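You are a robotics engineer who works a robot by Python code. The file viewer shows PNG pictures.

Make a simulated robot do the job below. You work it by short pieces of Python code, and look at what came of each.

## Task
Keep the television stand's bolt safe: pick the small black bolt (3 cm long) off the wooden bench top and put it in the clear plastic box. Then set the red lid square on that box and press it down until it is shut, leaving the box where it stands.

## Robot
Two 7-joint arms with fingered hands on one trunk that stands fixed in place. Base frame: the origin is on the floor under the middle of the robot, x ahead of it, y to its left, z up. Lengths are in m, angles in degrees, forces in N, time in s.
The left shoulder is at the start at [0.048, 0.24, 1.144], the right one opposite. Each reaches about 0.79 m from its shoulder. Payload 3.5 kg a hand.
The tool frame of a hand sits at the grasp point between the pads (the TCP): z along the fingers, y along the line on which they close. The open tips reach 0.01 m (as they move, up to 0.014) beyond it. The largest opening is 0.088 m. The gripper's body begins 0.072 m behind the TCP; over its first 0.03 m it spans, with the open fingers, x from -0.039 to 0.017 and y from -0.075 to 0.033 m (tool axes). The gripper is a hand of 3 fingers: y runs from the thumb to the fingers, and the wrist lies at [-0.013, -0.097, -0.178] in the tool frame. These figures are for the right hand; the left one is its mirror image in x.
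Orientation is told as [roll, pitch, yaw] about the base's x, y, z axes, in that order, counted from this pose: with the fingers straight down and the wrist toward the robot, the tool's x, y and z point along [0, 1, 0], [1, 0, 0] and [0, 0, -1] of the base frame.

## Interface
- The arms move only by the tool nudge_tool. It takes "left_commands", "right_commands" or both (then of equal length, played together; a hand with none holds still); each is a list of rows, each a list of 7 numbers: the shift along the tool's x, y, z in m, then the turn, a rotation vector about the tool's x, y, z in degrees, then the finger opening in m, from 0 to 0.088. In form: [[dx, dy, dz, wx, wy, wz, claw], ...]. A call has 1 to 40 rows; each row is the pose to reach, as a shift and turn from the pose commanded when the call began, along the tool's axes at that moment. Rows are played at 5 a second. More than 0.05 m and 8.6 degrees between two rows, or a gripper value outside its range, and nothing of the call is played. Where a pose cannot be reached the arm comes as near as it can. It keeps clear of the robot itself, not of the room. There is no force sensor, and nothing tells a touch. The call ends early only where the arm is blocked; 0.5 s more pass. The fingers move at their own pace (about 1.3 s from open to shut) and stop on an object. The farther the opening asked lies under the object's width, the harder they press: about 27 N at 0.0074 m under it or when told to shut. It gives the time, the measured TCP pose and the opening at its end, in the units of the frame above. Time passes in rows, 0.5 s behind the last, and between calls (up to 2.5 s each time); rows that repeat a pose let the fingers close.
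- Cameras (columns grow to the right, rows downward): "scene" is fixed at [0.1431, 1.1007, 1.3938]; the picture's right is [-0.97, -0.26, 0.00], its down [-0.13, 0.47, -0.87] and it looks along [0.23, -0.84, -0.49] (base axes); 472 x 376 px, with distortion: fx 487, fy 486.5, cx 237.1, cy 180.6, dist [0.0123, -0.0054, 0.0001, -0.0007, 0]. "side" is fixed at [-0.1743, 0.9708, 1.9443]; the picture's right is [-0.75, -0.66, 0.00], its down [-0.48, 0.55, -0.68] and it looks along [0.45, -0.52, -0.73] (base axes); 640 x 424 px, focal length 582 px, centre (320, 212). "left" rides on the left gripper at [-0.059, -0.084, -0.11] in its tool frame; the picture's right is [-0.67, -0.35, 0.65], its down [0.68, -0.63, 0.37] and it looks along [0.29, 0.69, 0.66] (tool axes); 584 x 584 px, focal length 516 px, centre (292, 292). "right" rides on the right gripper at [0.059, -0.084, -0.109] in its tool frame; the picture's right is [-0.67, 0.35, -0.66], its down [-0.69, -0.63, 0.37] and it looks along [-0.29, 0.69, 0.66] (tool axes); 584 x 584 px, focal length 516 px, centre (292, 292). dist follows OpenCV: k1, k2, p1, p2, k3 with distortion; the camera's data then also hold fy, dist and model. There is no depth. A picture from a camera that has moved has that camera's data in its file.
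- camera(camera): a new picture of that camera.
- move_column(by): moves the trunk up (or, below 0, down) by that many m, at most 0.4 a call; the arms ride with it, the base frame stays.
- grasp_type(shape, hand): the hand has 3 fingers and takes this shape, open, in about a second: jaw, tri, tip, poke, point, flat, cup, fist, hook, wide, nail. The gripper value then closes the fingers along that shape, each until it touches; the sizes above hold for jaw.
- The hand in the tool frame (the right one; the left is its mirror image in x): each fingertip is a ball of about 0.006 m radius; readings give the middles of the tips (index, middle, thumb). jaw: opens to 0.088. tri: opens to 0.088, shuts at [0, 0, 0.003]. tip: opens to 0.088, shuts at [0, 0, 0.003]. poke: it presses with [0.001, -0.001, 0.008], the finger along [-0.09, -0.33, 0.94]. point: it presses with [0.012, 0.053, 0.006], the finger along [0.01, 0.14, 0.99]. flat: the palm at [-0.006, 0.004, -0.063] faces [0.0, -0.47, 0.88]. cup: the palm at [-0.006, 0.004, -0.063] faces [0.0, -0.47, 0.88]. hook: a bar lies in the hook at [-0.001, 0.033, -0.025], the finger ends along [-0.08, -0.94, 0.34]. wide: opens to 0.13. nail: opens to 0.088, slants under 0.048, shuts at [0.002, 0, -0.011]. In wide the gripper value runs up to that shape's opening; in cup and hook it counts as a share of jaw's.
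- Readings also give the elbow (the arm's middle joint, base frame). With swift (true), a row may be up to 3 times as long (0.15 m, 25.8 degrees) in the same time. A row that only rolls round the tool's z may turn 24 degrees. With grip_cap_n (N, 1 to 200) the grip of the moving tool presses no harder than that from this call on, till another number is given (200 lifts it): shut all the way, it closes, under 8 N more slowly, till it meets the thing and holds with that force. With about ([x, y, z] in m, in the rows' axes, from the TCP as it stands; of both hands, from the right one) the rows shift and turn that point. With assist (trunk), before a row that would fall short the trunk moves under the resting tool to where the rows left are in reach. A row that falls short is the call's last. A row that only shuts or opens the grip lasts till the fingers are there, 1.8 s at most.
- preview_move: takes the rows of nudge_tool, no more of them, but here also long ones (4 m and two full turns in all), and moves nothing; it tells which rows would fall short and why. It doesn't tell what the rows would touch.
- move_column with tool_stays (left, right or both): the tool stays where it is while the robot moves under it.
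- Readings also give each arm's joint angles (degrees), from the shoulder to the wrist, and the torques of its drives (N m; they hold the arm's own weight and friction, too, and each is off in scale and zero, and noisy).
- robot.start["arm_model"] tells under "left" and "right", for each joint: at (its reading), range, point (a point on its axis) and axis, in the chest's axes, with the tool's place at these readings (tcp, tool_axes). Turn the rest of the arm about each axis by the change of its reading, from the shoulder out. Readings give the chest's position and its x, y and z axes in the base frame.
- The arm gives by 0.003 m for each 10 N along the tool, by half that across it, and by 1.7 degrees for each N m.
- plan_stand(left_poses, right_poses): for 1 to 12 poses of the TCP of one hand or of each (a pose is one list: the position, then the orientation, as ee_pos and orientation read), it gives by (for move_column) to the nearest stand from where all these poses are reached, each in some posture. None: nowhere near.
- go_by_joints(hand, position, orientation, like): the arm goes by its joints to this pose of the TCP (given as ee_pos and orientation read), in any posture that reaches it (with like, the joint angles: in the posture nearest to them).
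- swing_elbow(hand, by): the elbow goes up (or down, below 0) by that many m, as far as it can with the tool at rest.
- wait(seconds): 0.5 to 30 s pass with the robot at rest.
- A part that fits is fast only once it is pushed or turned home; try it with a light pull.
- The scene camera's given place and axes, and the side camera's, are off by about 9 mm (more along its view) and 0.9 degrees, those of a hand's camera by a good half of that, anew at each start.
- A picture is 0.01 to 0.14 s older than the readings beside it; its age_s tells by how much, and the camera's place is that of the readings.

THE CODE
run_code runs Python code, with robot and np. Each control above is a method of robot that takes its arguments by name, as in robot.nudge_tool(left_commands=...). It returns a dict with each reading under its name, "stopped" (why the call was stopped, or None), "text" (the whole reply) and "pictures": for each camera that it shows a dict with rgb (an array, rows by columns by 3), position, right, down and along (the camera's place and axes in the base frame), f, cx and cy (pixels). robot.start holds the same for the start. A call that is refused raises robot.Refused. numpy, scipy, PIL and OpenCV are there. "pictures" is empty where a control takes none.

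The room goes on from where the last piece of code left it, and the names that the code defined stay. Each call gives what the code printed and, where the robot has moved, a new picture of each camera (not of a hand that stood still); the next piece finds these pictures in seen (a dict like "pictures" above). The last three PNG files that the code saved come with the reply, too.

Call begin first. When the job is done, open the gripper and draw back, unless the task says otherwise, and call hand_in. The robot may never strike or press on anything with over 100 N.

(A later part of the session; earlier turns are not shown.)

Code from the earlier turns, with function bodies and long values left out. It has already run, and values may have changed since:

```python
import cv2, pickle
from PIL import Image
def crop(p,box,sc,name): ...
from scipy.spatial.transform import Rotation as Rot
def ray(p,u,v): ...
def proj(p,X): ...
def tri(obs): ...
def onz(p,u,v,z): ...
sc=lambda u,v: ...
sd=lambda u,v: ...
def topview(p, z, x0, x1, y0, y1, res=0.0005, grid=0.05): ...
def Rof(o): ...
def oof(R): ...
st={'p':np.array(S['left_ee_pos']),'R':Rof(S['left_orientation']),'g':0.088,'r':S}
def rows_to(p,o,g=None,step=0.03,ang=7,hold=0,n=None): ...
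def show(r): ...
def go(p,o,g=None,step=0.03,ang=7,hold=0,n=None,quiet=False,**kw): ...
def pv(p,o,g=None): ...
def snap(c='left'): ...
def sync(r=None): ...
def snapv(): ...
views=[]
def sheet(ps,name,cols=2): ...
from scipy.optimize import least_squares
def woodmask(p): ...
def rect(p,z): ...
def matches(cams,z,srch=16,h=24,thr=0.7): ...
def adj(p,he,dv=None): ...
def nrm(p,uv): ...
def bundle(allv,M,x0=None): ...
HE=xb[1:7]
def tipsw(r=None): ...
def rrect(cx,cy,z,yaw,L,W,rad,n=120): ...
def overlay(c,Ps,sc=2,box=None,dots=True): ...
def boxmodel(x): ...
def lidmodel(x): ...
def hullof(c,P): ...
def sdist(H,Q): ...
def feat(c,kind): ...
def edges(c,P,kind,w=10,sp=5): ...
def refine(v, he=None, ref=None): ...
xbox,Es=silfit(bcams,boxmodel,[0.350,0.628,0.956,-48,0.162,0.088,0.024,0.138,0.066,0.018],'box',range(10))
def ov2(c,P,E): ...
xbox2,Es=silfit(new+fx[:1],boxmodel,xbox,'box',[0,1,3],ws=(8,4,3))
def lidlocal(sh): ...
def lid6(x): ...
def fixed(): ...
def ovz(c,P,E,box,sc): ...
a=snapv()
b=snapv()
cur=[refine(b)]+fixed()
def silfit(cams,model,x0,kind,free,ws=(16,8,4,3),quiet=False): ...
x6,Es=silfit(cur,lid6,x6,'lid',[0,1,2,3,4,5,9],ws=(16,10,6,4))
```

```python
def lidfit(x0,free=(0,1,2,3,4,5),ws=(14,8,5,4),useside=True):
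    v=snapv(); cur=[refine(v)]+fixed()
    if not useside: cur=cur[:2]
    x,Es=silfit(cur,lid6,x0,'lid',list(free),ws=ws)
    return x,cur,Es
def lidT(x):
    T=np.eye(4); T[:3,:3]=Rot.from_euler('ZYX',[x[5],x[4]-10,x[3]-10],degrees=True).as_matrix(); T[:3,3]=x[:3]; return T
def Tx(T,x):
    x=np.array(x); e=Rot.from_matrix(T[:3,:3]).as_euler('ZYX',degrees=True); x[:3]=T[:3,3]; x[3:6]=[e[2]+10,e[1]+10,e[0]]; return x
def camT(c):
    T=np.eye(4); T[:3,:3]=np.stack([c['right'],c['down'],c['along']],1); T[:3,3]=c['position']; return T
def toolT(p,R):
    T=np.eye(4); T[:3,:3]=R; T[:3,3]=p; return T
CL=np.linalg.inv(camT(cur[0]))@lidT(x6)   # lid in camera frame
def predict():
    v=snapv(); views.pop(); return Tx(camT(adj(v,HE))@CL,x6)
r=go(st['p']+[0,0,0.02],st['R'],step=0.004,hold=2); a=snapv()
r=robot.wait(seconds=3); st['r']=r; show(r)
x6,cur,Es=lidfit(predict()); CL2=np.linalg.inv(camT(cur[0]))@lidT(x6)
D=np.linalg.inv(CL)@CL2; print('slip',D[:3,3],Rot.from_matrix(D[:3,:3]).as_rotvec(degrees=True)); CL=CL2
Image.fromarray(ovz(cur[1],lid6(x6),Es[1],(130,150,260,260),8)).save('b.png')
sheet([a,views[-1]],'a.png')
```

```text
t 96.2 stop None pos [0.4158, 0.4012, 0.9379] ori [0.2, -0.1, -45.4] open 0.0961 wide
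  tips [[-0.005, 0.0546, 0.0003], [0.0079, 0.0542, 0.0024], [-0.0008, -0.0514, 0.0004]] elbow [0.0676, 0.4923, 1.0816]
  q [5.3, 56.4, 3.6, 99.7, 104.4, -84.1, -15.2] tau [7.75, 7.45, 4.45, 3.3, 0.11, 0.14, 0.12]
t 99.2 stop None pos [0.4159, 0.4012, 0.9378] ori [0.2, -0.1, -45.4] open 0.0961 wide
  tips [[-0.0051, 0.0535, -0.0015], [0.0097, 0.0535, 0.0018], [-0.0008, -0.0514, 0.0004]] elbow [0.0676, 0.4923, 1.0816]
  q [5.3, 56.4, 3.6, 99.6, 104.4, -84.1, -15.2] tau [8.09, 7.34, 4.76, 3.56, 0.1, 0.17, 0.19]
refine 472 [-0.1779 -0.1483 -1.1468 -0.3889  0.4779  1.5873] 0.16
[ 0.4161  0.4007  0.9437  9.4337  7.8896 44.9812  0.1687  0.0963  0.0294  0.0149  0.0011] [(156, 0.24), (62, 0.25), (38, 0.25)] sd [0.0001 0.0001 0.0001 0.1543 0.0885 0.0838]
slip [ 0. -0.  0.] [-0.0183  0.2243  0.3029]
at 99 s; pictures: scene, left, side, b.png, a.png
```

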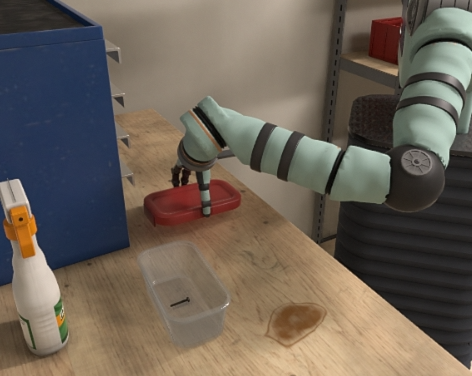

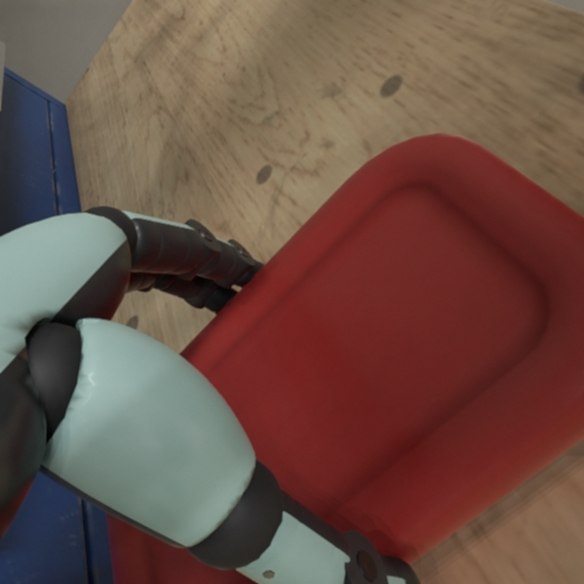

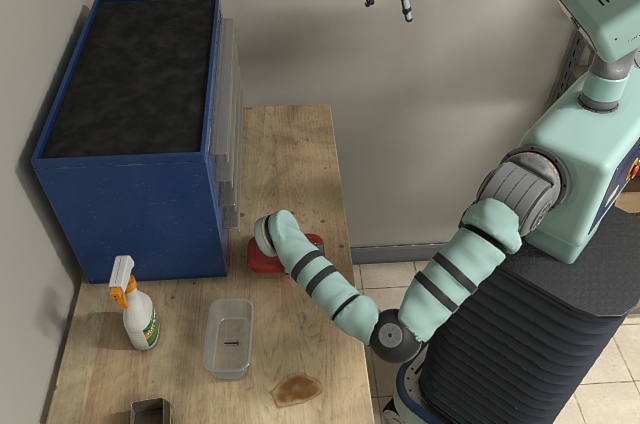

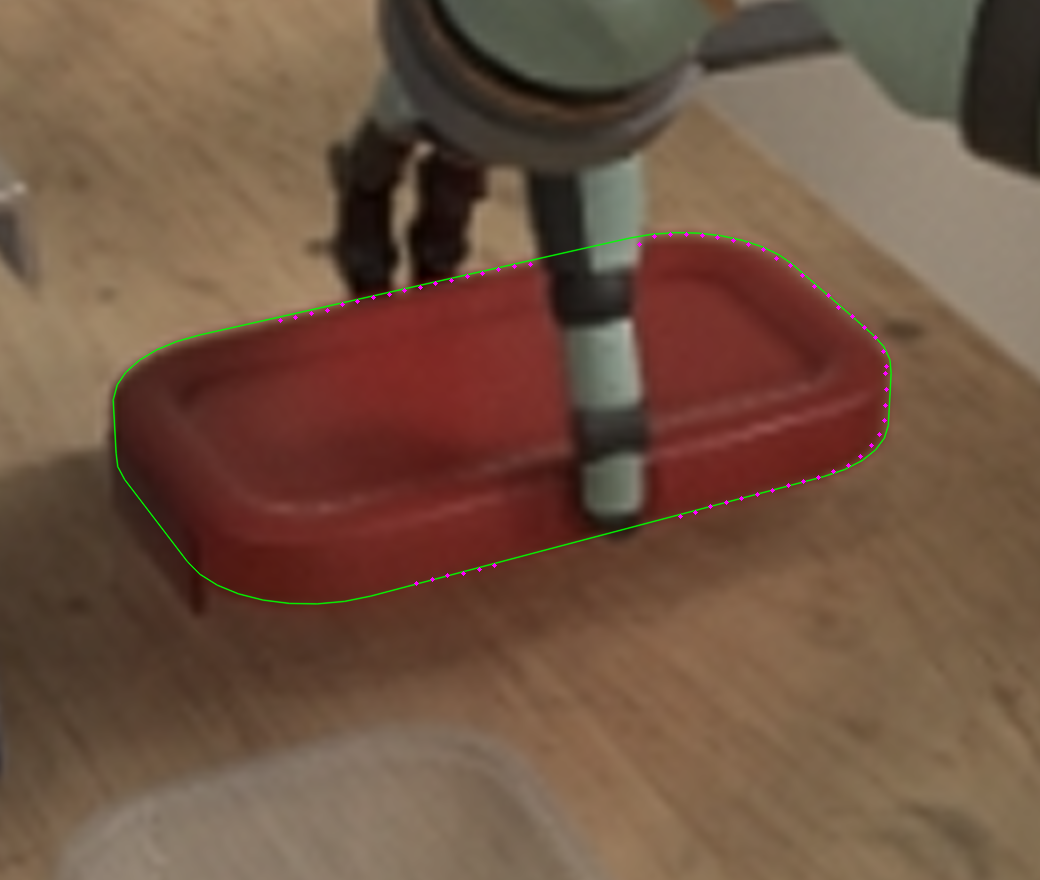

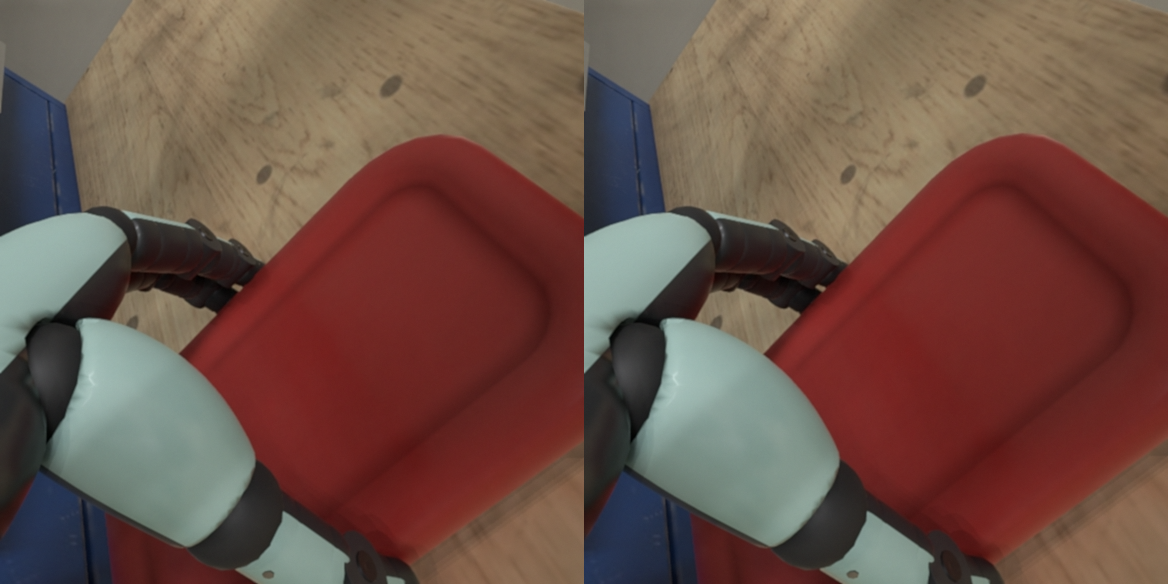

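```python
TL=np.linalg.inv(toolT(st['p'],st['R']))@lidT(x6); print(TL)
BX=(xbox+xbox2)/2
def tool_for(ztop,TL):
    T=np.eye(4); T[:3,:3]=Rot.from_euler('z',BX[3]+180,degrees=True).as_matrix(); T[:3,3]=[BX[0],BX[1],ztop]
    G=T@np.linalg.inv(TL); return G[:3,3],G[:3,:3]
p,R=tool_for(1.005,TL); print(p,oof(R))
r=go([0.385,0.385,0.955],[0,0,-44.9],step=0.008)
r=go([0.35,0.43,1.0],[0,0,-35],step=0.01,ang=3)
r=go([0.32,0.54,1.0],[0,0,15],step=0.012,ang=4)
pv(p,R)
r=go(p,R,step=0.01,ang=3,hold=3)
x6,cur,Es=lidfit(predict()); CL2=np.linalg.inv(camT(cur[0]))@lidT(x6)
D=np.linalg.inv(CL)@CL2; print('slip',D[:3,3],Rot.from_matrix(D[:3,:3]).as_rotvec(degrees=True)); print(BX)
Image.fromarray(ovz(cur[1],lid6(x6),Es[1],(110,190,270,360),6)).save('b.png')
Image.fromarray(ovz(cur[2],lid6(x6),Es[2],(170,260,290,390),8)).save('c.png')
```

```text
[[ 0.9993  0.0024 -0.0368 -0.0012]
 [ 0.0021 -0.9999 -0.01    0.001 ]
 [-0.0368  0.0099 -0.9993 -0.0052]
 [ 0.      0.      0.      1.    ]]
[0.3501 0.6306 0.9998] [-2.1092  0.5707 41.6619]
t 100.7 stop None pos [0.3837, 0.3845, 0.9566] ori [0.2, -0.1, -45.4] open 0.0961 wide
  tips [[-0.0051, 0.0535, -0.0015], [0.0097, 0.0535, 0.0018], [-0.0008, -0.0514, 0.0004]] elbow [0.042, 0.5007, 1.091]
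  q [-1.0, 59.0, 6.5, 109.3, 104.6, -82.8, -10.0] tau [6.1, 7.68, 4.98, 3.01, 0.05, 0.1, 0.19]
t 102.7 stop None pos [0.3479, 0.4294, 1.0007] ori [0.0, -0.3, -35.4] open 0.095 wide
  tips [[-0.005, 0.0542, -0.0003], [0.0087, 0.0526, 0.0021], [-0.0009, -0.0517, 0.0006]] elbow [-0.0062, 0.5149, 1.1281]
  q [-13.6, 64.2, 21.4, 114.7, 108.9, -82.3, -2.8] tau [4.27, 7.14, 4.77, 2.65, -0.04, 0.2, 0.2]
t 105.6 stop None pos [0.3215, 0.5391, 0.9999] ori [-0.1, 0.1, 14.6] open 0.0941 wide
  tips [[-0.0041, 0.053, 0.0003], [0.0087, 0.0526, 0.0021], [-0.0002, -0.0528, -0.0003]] elbow [-0.0598, 0.504, 1.1256]
  q [-26.0, 60.5, 33.5, 116.5, 81.6, -79.7, 39.8] tau [2.24, 7.69, 4.9, 2.81, -0.29, 0.11, 0.16]
every row is in reach
left fingertips at the last pose, as now bent (base frame): [[0.393, 0.662, 1.0], [0.384, 0.672, 0.997], [0.31, 0.595, 1.0]]
t 108.3 stop None pos [0.349, 0.629, 1.0001] ori [-2.1, 0.4, 41.1] open 0.0986 wide
  tips [[-0.0053, 0.0547, -0.0009], [0.0104, 0.0538, 0.0013], [0.0, -0.052, -0.0001]] elbow [-0.0097, 0.5196, 1.1327]
  q [-15.3, 64.5, 28.1, 99.7, 72.8, -83.9, 60.4] tau [3.96, 8.31, 5.31, 2.75, -0.31, 0.09, 0.17]
refine 128 [-0.351  -1.1347  0.335   0.2128 -0.7369 -0.9053] 0.25
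[  0.3511   0.6295   1.0051   9.6933   9.3253 131.5721   0.1687   0.0963   0.0294   0.0149   0.0011] [(137, 0.26), (89, 0.26), (72, 0.25)] sd [0.0001 0.0001 0.0001 0.1582 0.0914 0.0813]
slip [ 0.0002 -0.0001  0.0003] [-0.3241 -0.8128  0.0162]
[  0.3515   0.6305   0.9592 -48.4568   0.1622   0.0908   0.0265   0.143    0.071    0.0222]
at 108 s; pictures: scene, left, side, b.png, c.png
```

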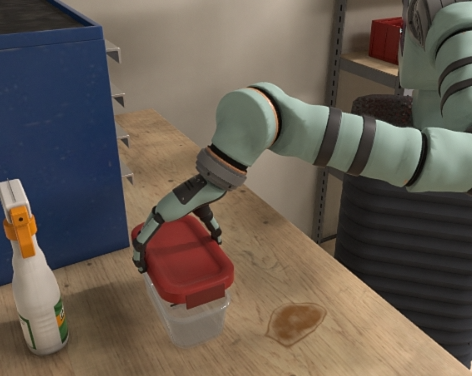

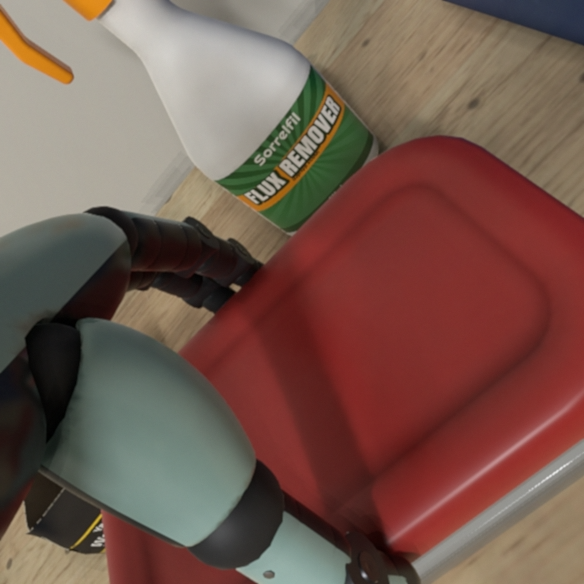

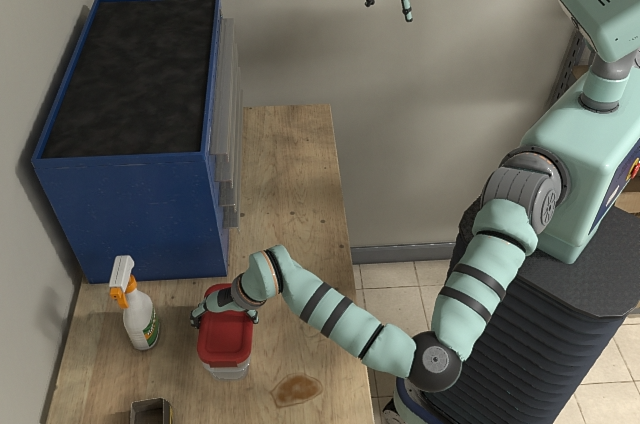

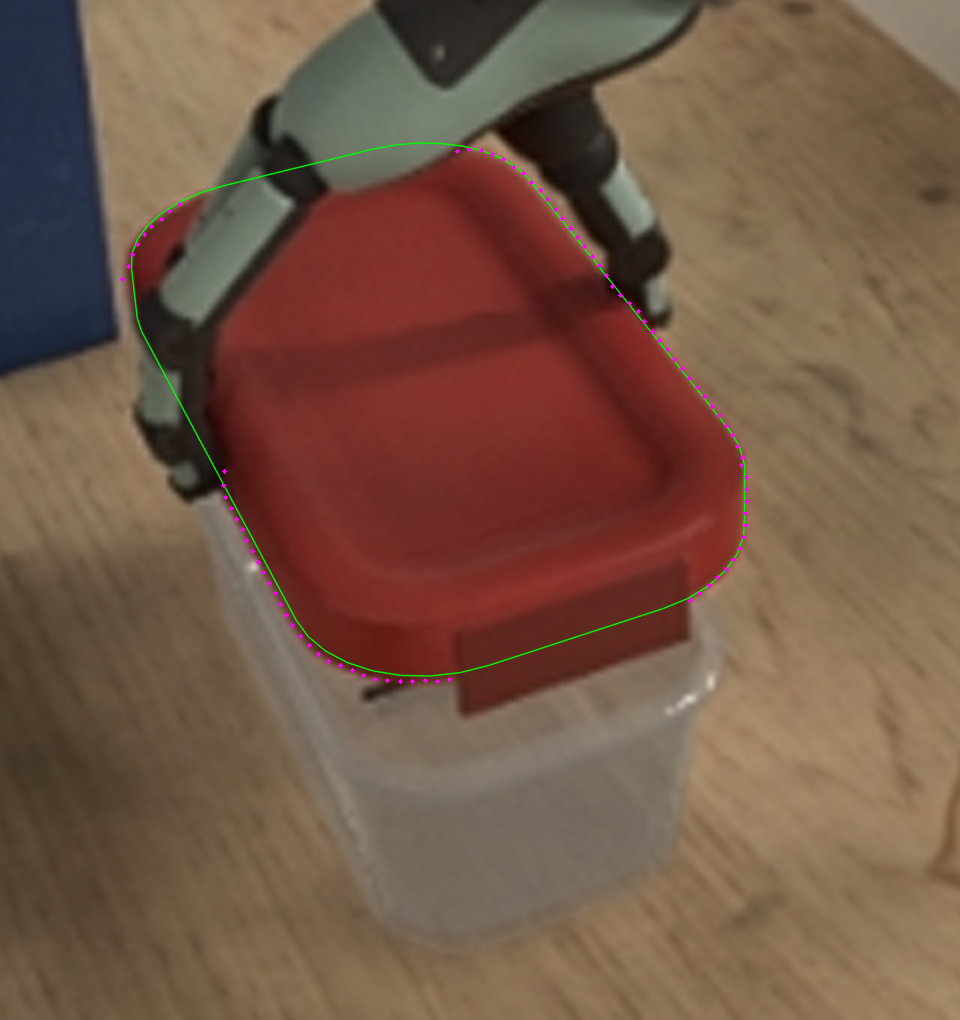

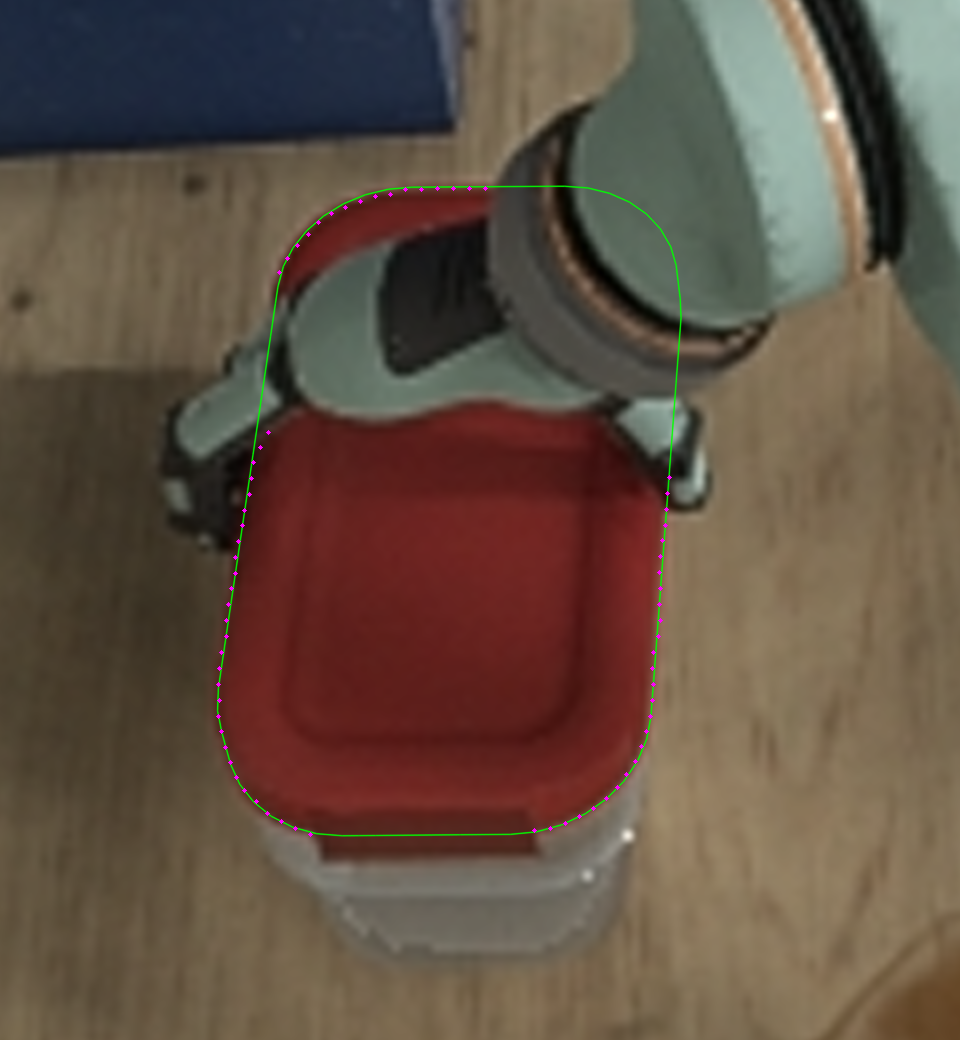

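```python
x6,Es=silfit(cur,lid6,x6,'lid',[0,1,2,3,4,5,9,10],ws=(8,5,4))
CL=np.linalg.inv(camT(cur[0]))@lidT(x6)
TL=np.linalg.inv(toolT(st['p'],st['R']))@lidT(x6)
p,R=tool_for(0.986,TL); print(p,oof(R))
r=go(p,R,step=0.004,hold=3)
x6,cur,Es=lidfit(predict(),ws=(8,5,4)); print(BX[:4])
def ovb(c,box,sc):
    im=np.ascontiguousarray(cv2.resize(c['rgb'],None,fx=sc,fy=sc,interpolation=cv2.INTER_CUBIC))
    for P,col in ((lid6(x6),(0,255,0)),(boxmodel(BX),(0,255,255))):
        cv2.polylines(im,[np.round(((hullof(c,P)+.5)*sc-.5)*16).astype(np.int32)],True,col,1,cv2.LINE_AA,4)
    return im[box[1]*sc:box[3]*sc,box[0]*sc:box[2]*sc]
Image.fromarray(ovb(cur[1],(110,190,270,360),6)).save('b.png')
Image.fromarray(ovb(cur[2],(170,260,290,390),8)).save('c.png')
```

```text
[  0.3515   0.6295   1.0062  10.1566   9.1973 131.7168   0.1687   0.0963   0.0294   0.0176   0.0028] [(138, 0.25), (90, 0.25), (73, 0.25)] sd [0.0001 0.0001 0.0008 0.1918 0.0961 0.0819 0.0009 0.0013]
[0.3502 0.6315 0.9796] [-2.9118  0.4133 41.4803]
t 110.4 stop None pos [0.3498, 0.6305, 0.9804] ori [-2.8, 0.3, 41.2] open 0.0979 wide
  tips [[-0.0046, 0.0527, -0.0003], [0.0096, 0.0543, 0.0012], [0.0, -0.052, -0.0001]] elbow [-0.0141, 0.5142, 1.1158]
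  q [-14.8, 62.3, 26.6, 98.3, 70.1, -80.8, 58.4] tau [4.04, 8.85, 4.96, 3.09, -0.24, 0.04, 0.13]
refine 78 [ 0.383  -0.3673  0.5967  0.5712 -1.3598 -1.2816] 0.2
[  0.3515   0.631    0.9861  10.053   10.2406 130.8857   0.1687   0.0963   0.0294   0.0176   0.0028] [(150, 0.25), (90, 0.25), (73, 0.25)] sd [0.0001 0.0001 0.0001 0.1614 0.0871 0.075 ]
[  0.3515   0.6305   0.9592 -48.4568]
at 110 s; pictures: scene, left, side, b.png, c.png
```

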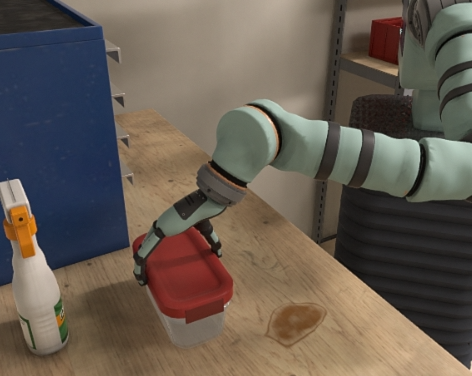

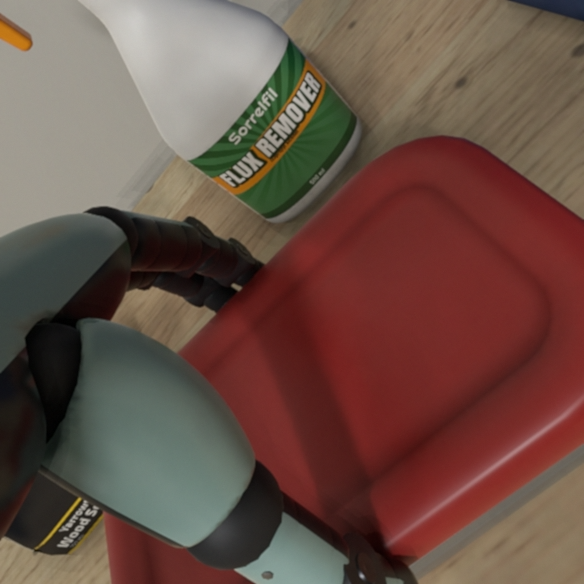

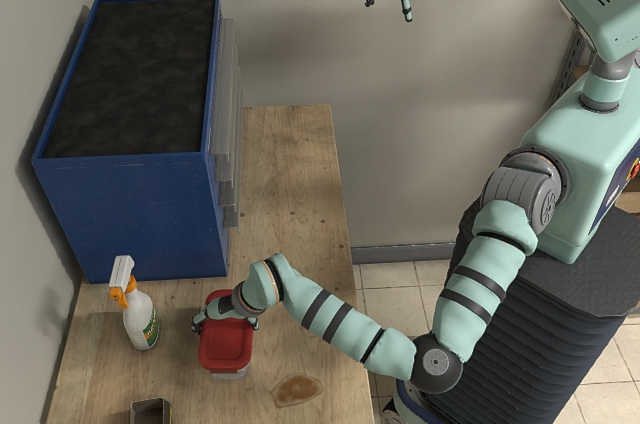

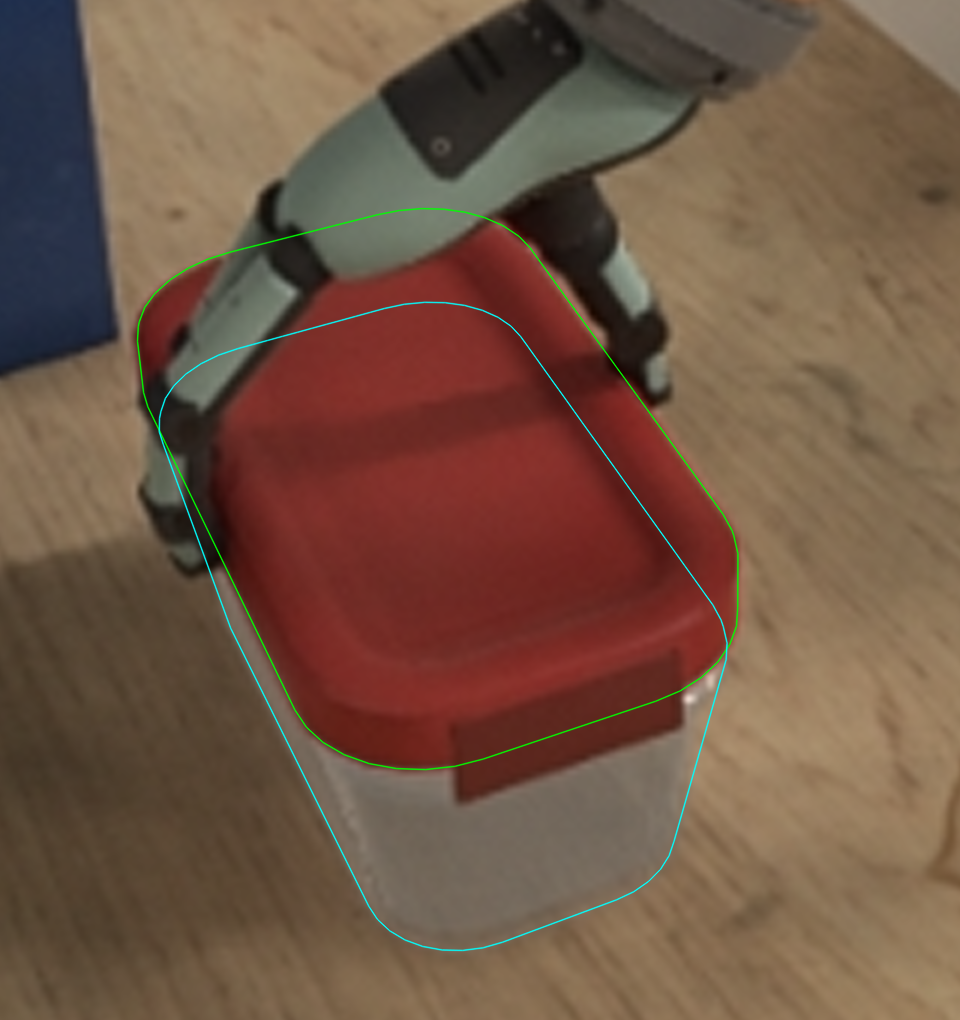

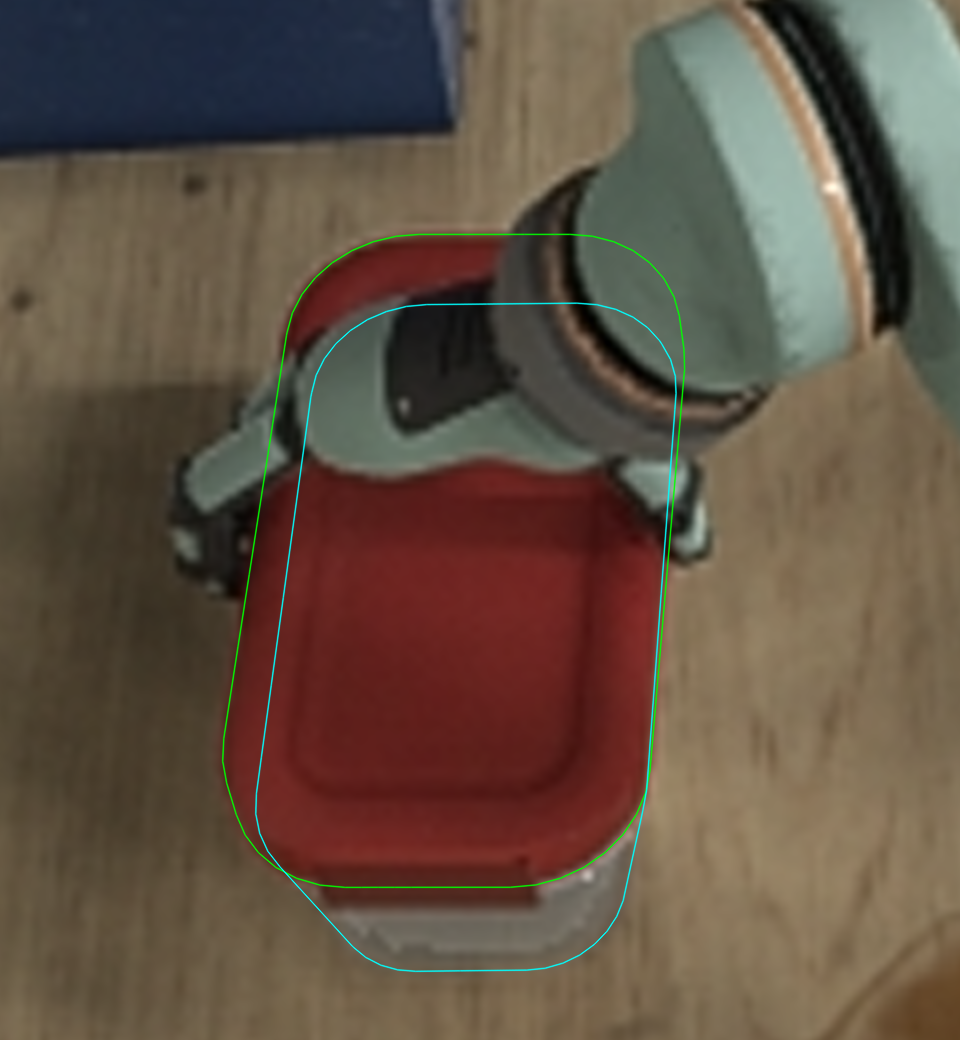

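```python
TL=np.linalg.inv(toolT(st['p'],st['R']))@lidT(x6)
def brief(r,tag=''):
    print(tag,'cmd',st['p'],'d',(np.array(r['left_ee_pos'])-st['p'])*1000,'ori',r['left_orientation'],'open',r['left_opening'],'tau',r['left_joint torques'])
for zt in (0.981,0.978,0.976,0.974):
    p,R=tool_for(zt,TL); r=go(p,R,step=0.002,hold=1,quiet=True); brief(r,zt)
    if r['left_ee_pos'][2]-p[2]>0.0025: break
x6,cur,Es=lidfit(predict(),ws=(8,5,4)); print(BX[:4])
Image.fromarray(ovb(cur[1],(110,190,270,360),6)).save('b.png')
```

```text
0.981 cmd [0.3501 0.631  0.9745] d [ 0.8712 -0.2334 -0.6108] ori [-2.9, 0.4, 41.7] open 0.0959 tau [3.71, 8.54, 5.2, 3.29, -0.26, 0.06, 0.17]
0.978 cmd [0.3501 0.631  0.9715] d [ 0.2712 -1.0334  0.2892] ori [-2.9, 0.4, 41.7] open 0.096 tau [4.0, 8.16, 4.97, 2.99, -0.24, 0.12, 0.17]
0.976 cmd [0.3501 0.631  0.9695] d [ 0.4712 -0.7334  1.7892] ori [-2.9, 0.4, 41.7] open 0.097 tau [3.36, 8.28, 4.4, 2.43, -0.17, 0.05, 0.19]
0.974 cmd [0.3501 0.631  0.9675] d [ 0.6712 -0.2334 -0.5108] ori [-2.9, 0.4, 41.7] open 0.0983 tau [4.21, 8.25, 5.16, 3.2, -0.3, 0.02, 0.2]
refine 97 [-1.032  -1.5966  0.3498  0.5481 -0.7628  0.5723] 0.28
[  0.3516   0.6307   0.9741  10.3158  10.0557 131.8151   0.1687   0.0963   0.0294   0.0176   0.0028] [(145, 0.23), (90, 0.26), (72, 0.25)] sd [0.0001 0.0001 0.0001 0.1623 0.0866 0.0759]
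[  0.3515   0.6305   0.9592 -48.4568]
at 114 s; pictures: scene, left, side, b.png
```

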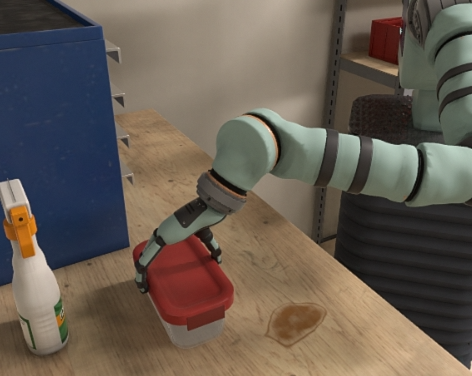

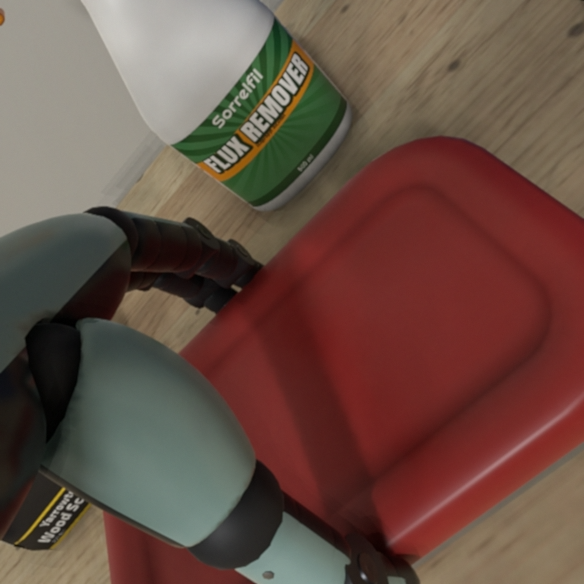

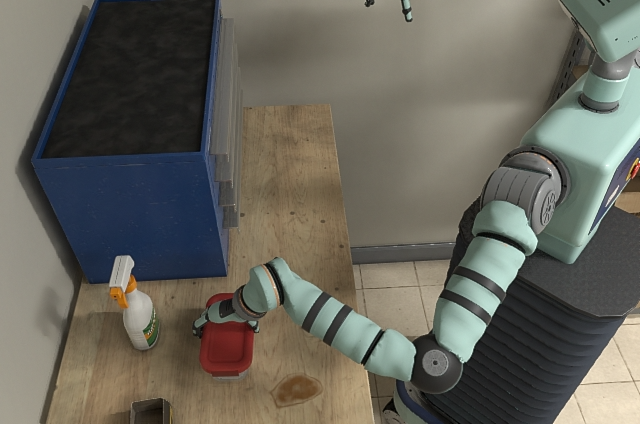

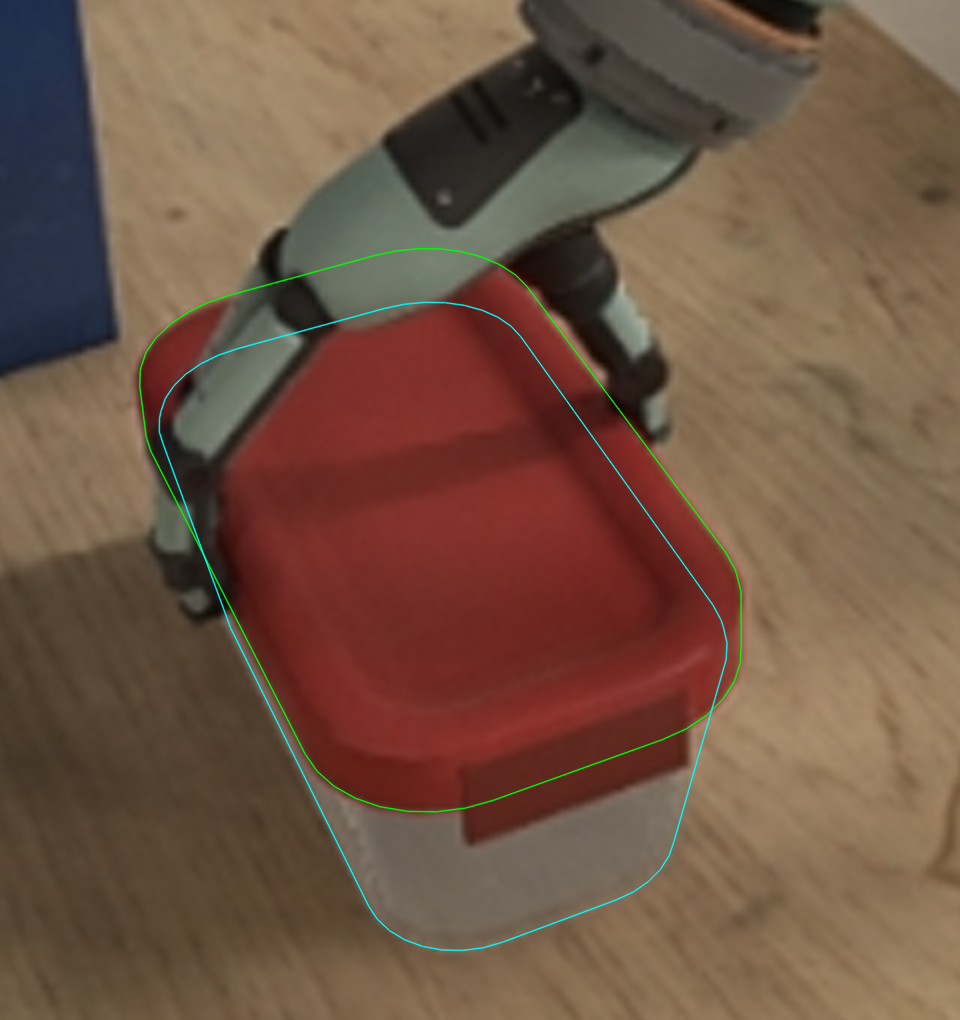

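```python
for zt in (0.972,0.970,0.968,0.966,0.964):
    p,R=tool_for(zt,TL); r=go(p,R,step=0.002,hold=1,quiet=True); brief(r,zt)
    if r['left_ee_pos'][2]-p[2]>0.0022 or r['left_joint torques'][3]<1.8: break
x6,cur,Es=lidfit(predict(),ws=(8,5,4)); print(BX[:4])
Image.fromarray(ovb(cur[1],(110,190,270,360),6)).save('b.png')
```

```text
0.972 cmd [0.3501 0.631  0.9655] d [ 0.5712 -0.7334  0.5892] ori [-2.9, 0.4, 41.7] open 0.0983 tau [4.16, 8.53, 4.99, 3.08, -0.27, 0.09, 0.16]
0.97 cmd [0.3501 0.631  0.9635] d [-0.0288 -0.6334  0.6892] ori [-2.9, 0.4, 41.7] open 0.0983 tau [3.85, 8.86, 5.26, 3.1, -0.23, 0.04, 0.15]
0.968 cmd [0.3501 0.631  0.9615] d [-0.6288 -1.1334 -0.0108] ori [-2.9, 0.4, 41.8] open 0.0982 tau [2.96, 8.11, 5.16, 3.23, -0.26, 0.09, 0.19]
0.966 cmd [0.3501 0.631  0.9595] d [-0.5288  0.4666  0.9892] ori [-2.8, 0.4, 41.7] open 0.0972 tau [3.33, 7.77, 4.46, 3.0, -0.17, 0.01, 0.15]
0.964 cmd [0.3501 0.631  0.9575] d [ 0.3712 -0.4334  3.0892] ori [-2.7, 0.0, 41.6] open 0.0964 tau [2.45, 6.98, 3.19, 1.79, -0.08, -0.05, 0.16]
refine 84 [-0.0697 -0.3621  0.0713 -0.0872 -0.1936  0.2431] 0.12
[  0.3507   0.6298   0.9668   9.4637   9.8214 131.3672   0.1687   0.0963   0.0294   0.0176   0.0028] [(141, 0.24), (92, 0.25), (73, 0.25)] sd [0.0001 0.0001 0.0001 0.1844 0.0936 0.0785]
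[  0.3515   0.6305   0.9592 -48.4568]
at 118 s; pictures: scene, left, side, b.png
```

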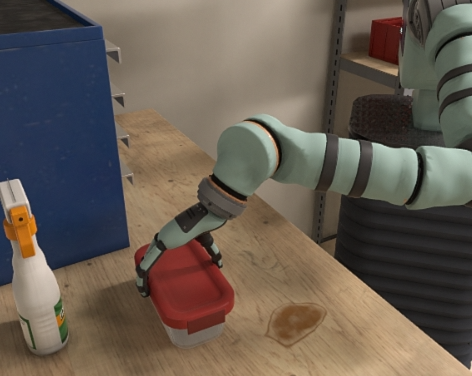

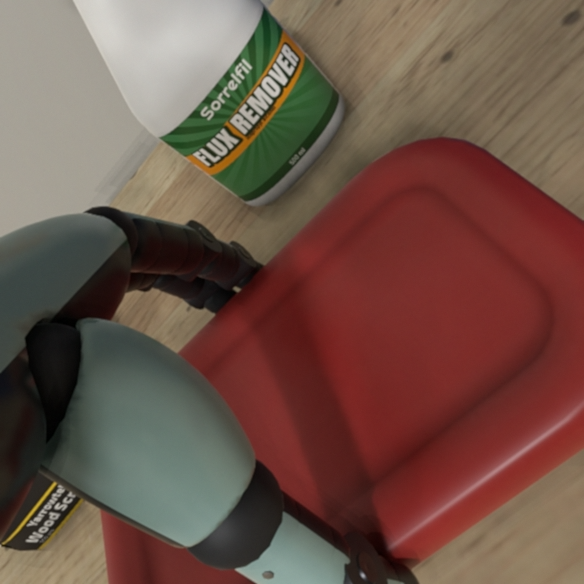

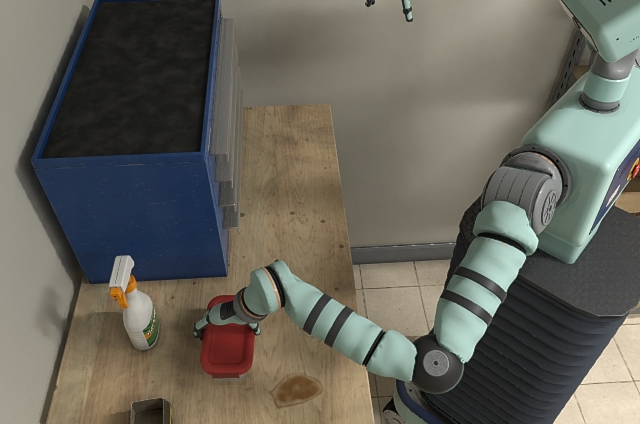

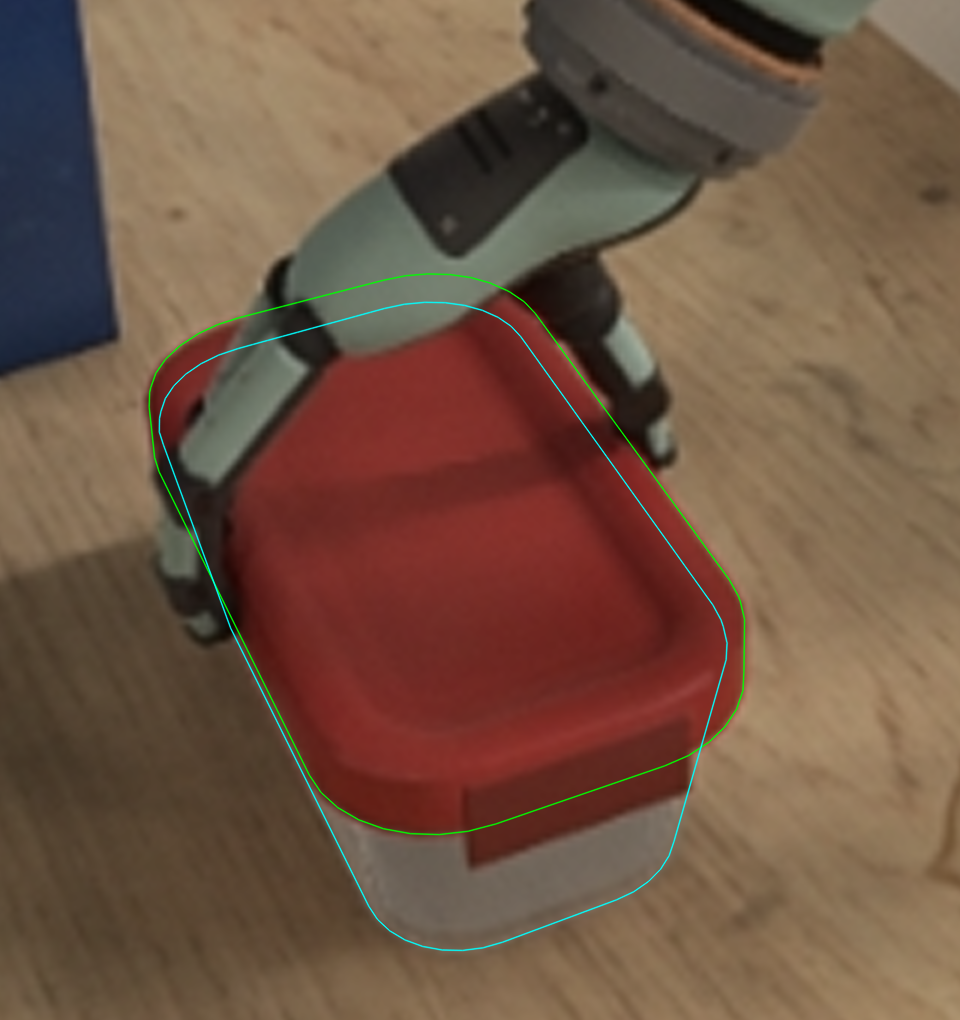

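```python
p,R=tool_for(0.9665,TL); r=go(p,R,n=1,hold=1,quiet=True); brief(r)
r=go(p,R,g=0.118,n=1,hold=4,quiet=True); brief(r)
r=go(p+[0,0,0.06],R,step=0.01,quiet=True)
r=go([0.305,0.585,1.05],[0,0,41.5],step=0.015,hold=2)
xa,curA,Es=lidfit(x6,ws=(8,5,4)); x6=xa
Image.fromarray(ovb(curA[1],(110,190,270,360),6)).save('b.png')
```

```text
cmd [0.3501 0.631  0.96  ] d [ 0.0712  0.2666 -0.1108] ori [-2.9, 0.3, 41.6] open 0.0959 tau [2.14, 8.13, 4.53, 2.65, -0.23, -0.05, 0.16]
 cmd [0.3501 0.631  0.96  ] d [-0.2288  0.2666 -0.5108] ori [-2.8, 0.4, 41.7] open 0.1191 tau [3.53, 8.35, 4.97, 3.24, -0.3, 0.07, 0.19]
t 123.6 stop None pos [0.3046, 0.5852, 1.05] ori [-0.2, 0.0, 41.4] open 0.1191 wide
  tips [[-0.0044, 0.0641, -0.007], [0.01, 0.065, -0.0061], [-0.0007, -0.0644, -0.0081]] elbow [-0.0568, 0.5212, 1.1547]
  q [-28.3, 66.3, 40.9, 117.4, 80.5, -95.0, 72.7] tau [1.83, 7.18, 5.28, 1.52, -0.26, -0.02, 0.15]
refine 346 [ 0.0759 -0.829   0.3568  0.7319 -2.04   -0.1138] 0.18
[  0.351    0.6302   0.9667  10.014    9.9054 132.034    0.1687   0.0963   0.0294   0.0176   0.0028] [(190, 0.2), (132, 0.25), (104, 0.24)] sd [0.0001 0.     0.0001 0.0996 0.0814 0.0682]
at 124 s; pictures: scene, left, side, b.png
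```

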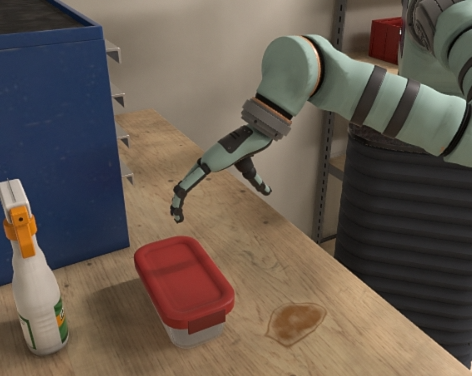

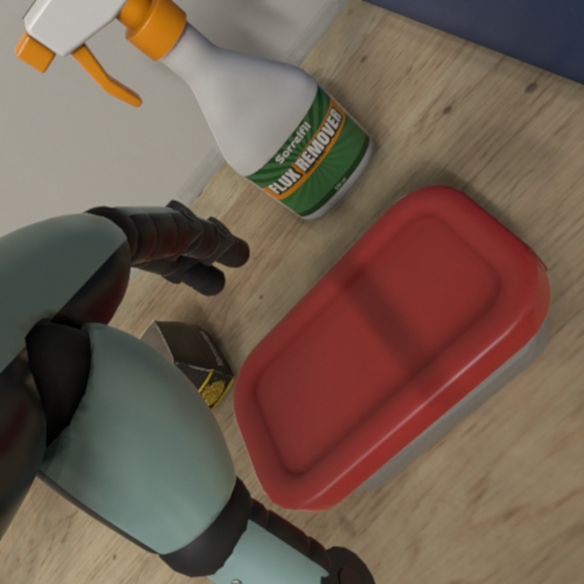

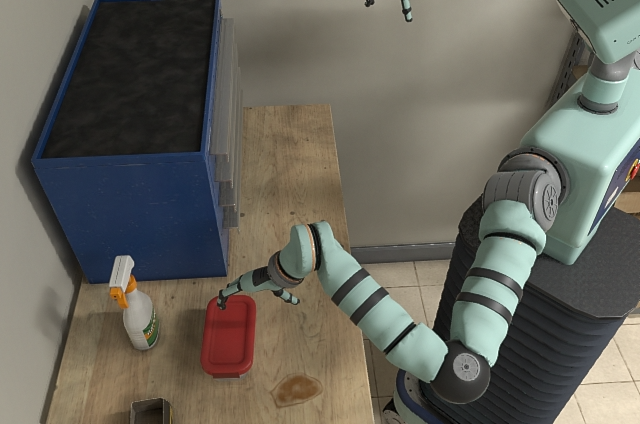

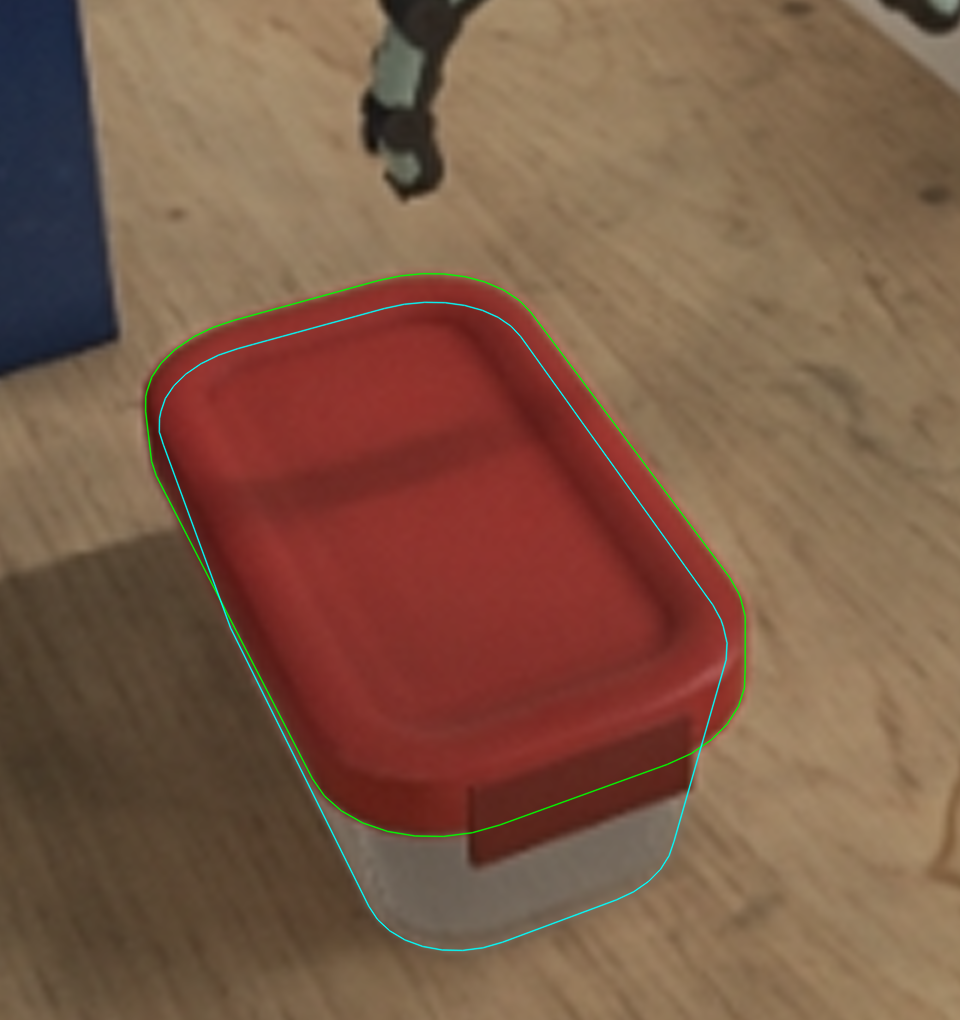

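```python
r=robot.grasp_type(shape='fist',hand='left'); st['r']=r; show(r)
r=go([0.3515,0.6305,1.0],[0,0,41.5],g=0.0,step=0.012,hold=4)
v=snapv(); fx=fixed()
Rt=Rof(st['r']['left_orientation']); tp=np.array(st['r']['left_ee_pos'])
G=np.array([[0,y,z] for y in np.arange(-0.04,0.041,0.01) for z in (-0.03,-0.02,-0.01,0)])@Rt.T+tp
Image.fromarray(overlay(fx[0],[(G,(255,255,0)),(tp[None],(0,255,255))],8,(130,170,250,300))).save('b.png')
```

```text
t 125.2 stop None pos [0.3046, 0.5852, 1.0498] ori [-0.2, 0.0, 41.4] open 0.0002 fist
  tips [[-0.0048, -0.0046, -0.0451], [0.0084, -0.0062, -0.0467], [-0.018, 0.0181, -0.0174]] elbow [-0.0568, 0.5212, 1.1547]
  q [-28.3, 66.3, 40.9, 117.3, 80.5, -95.0, 72.6] tau [1.54, 7.29, 5.2, 1.88, -0.28, -0.02, 0.17]
t 127.5 stop None pos [0.3516, 0.6301, 0.9996] ori [-0.2, 0.1, 41.4] open 0.0002 fist
  tips [[-0.0056, -0.0042, -0.0489], [0.0084, -0.0065, -0.0498], [-0.0155, 0.0157, -0.0161]] elbow [-0.0109, 0.5208, 1.1358]
  q [-15.5, 66.3, 26.9, 100.4, 72.0, -84.2, 62.2] tau [3.86, 8.21, 5.26, 2.53, -0.31, 0.05, 0.18]
at 128 s; pictures: scene, left, side, b.png
```

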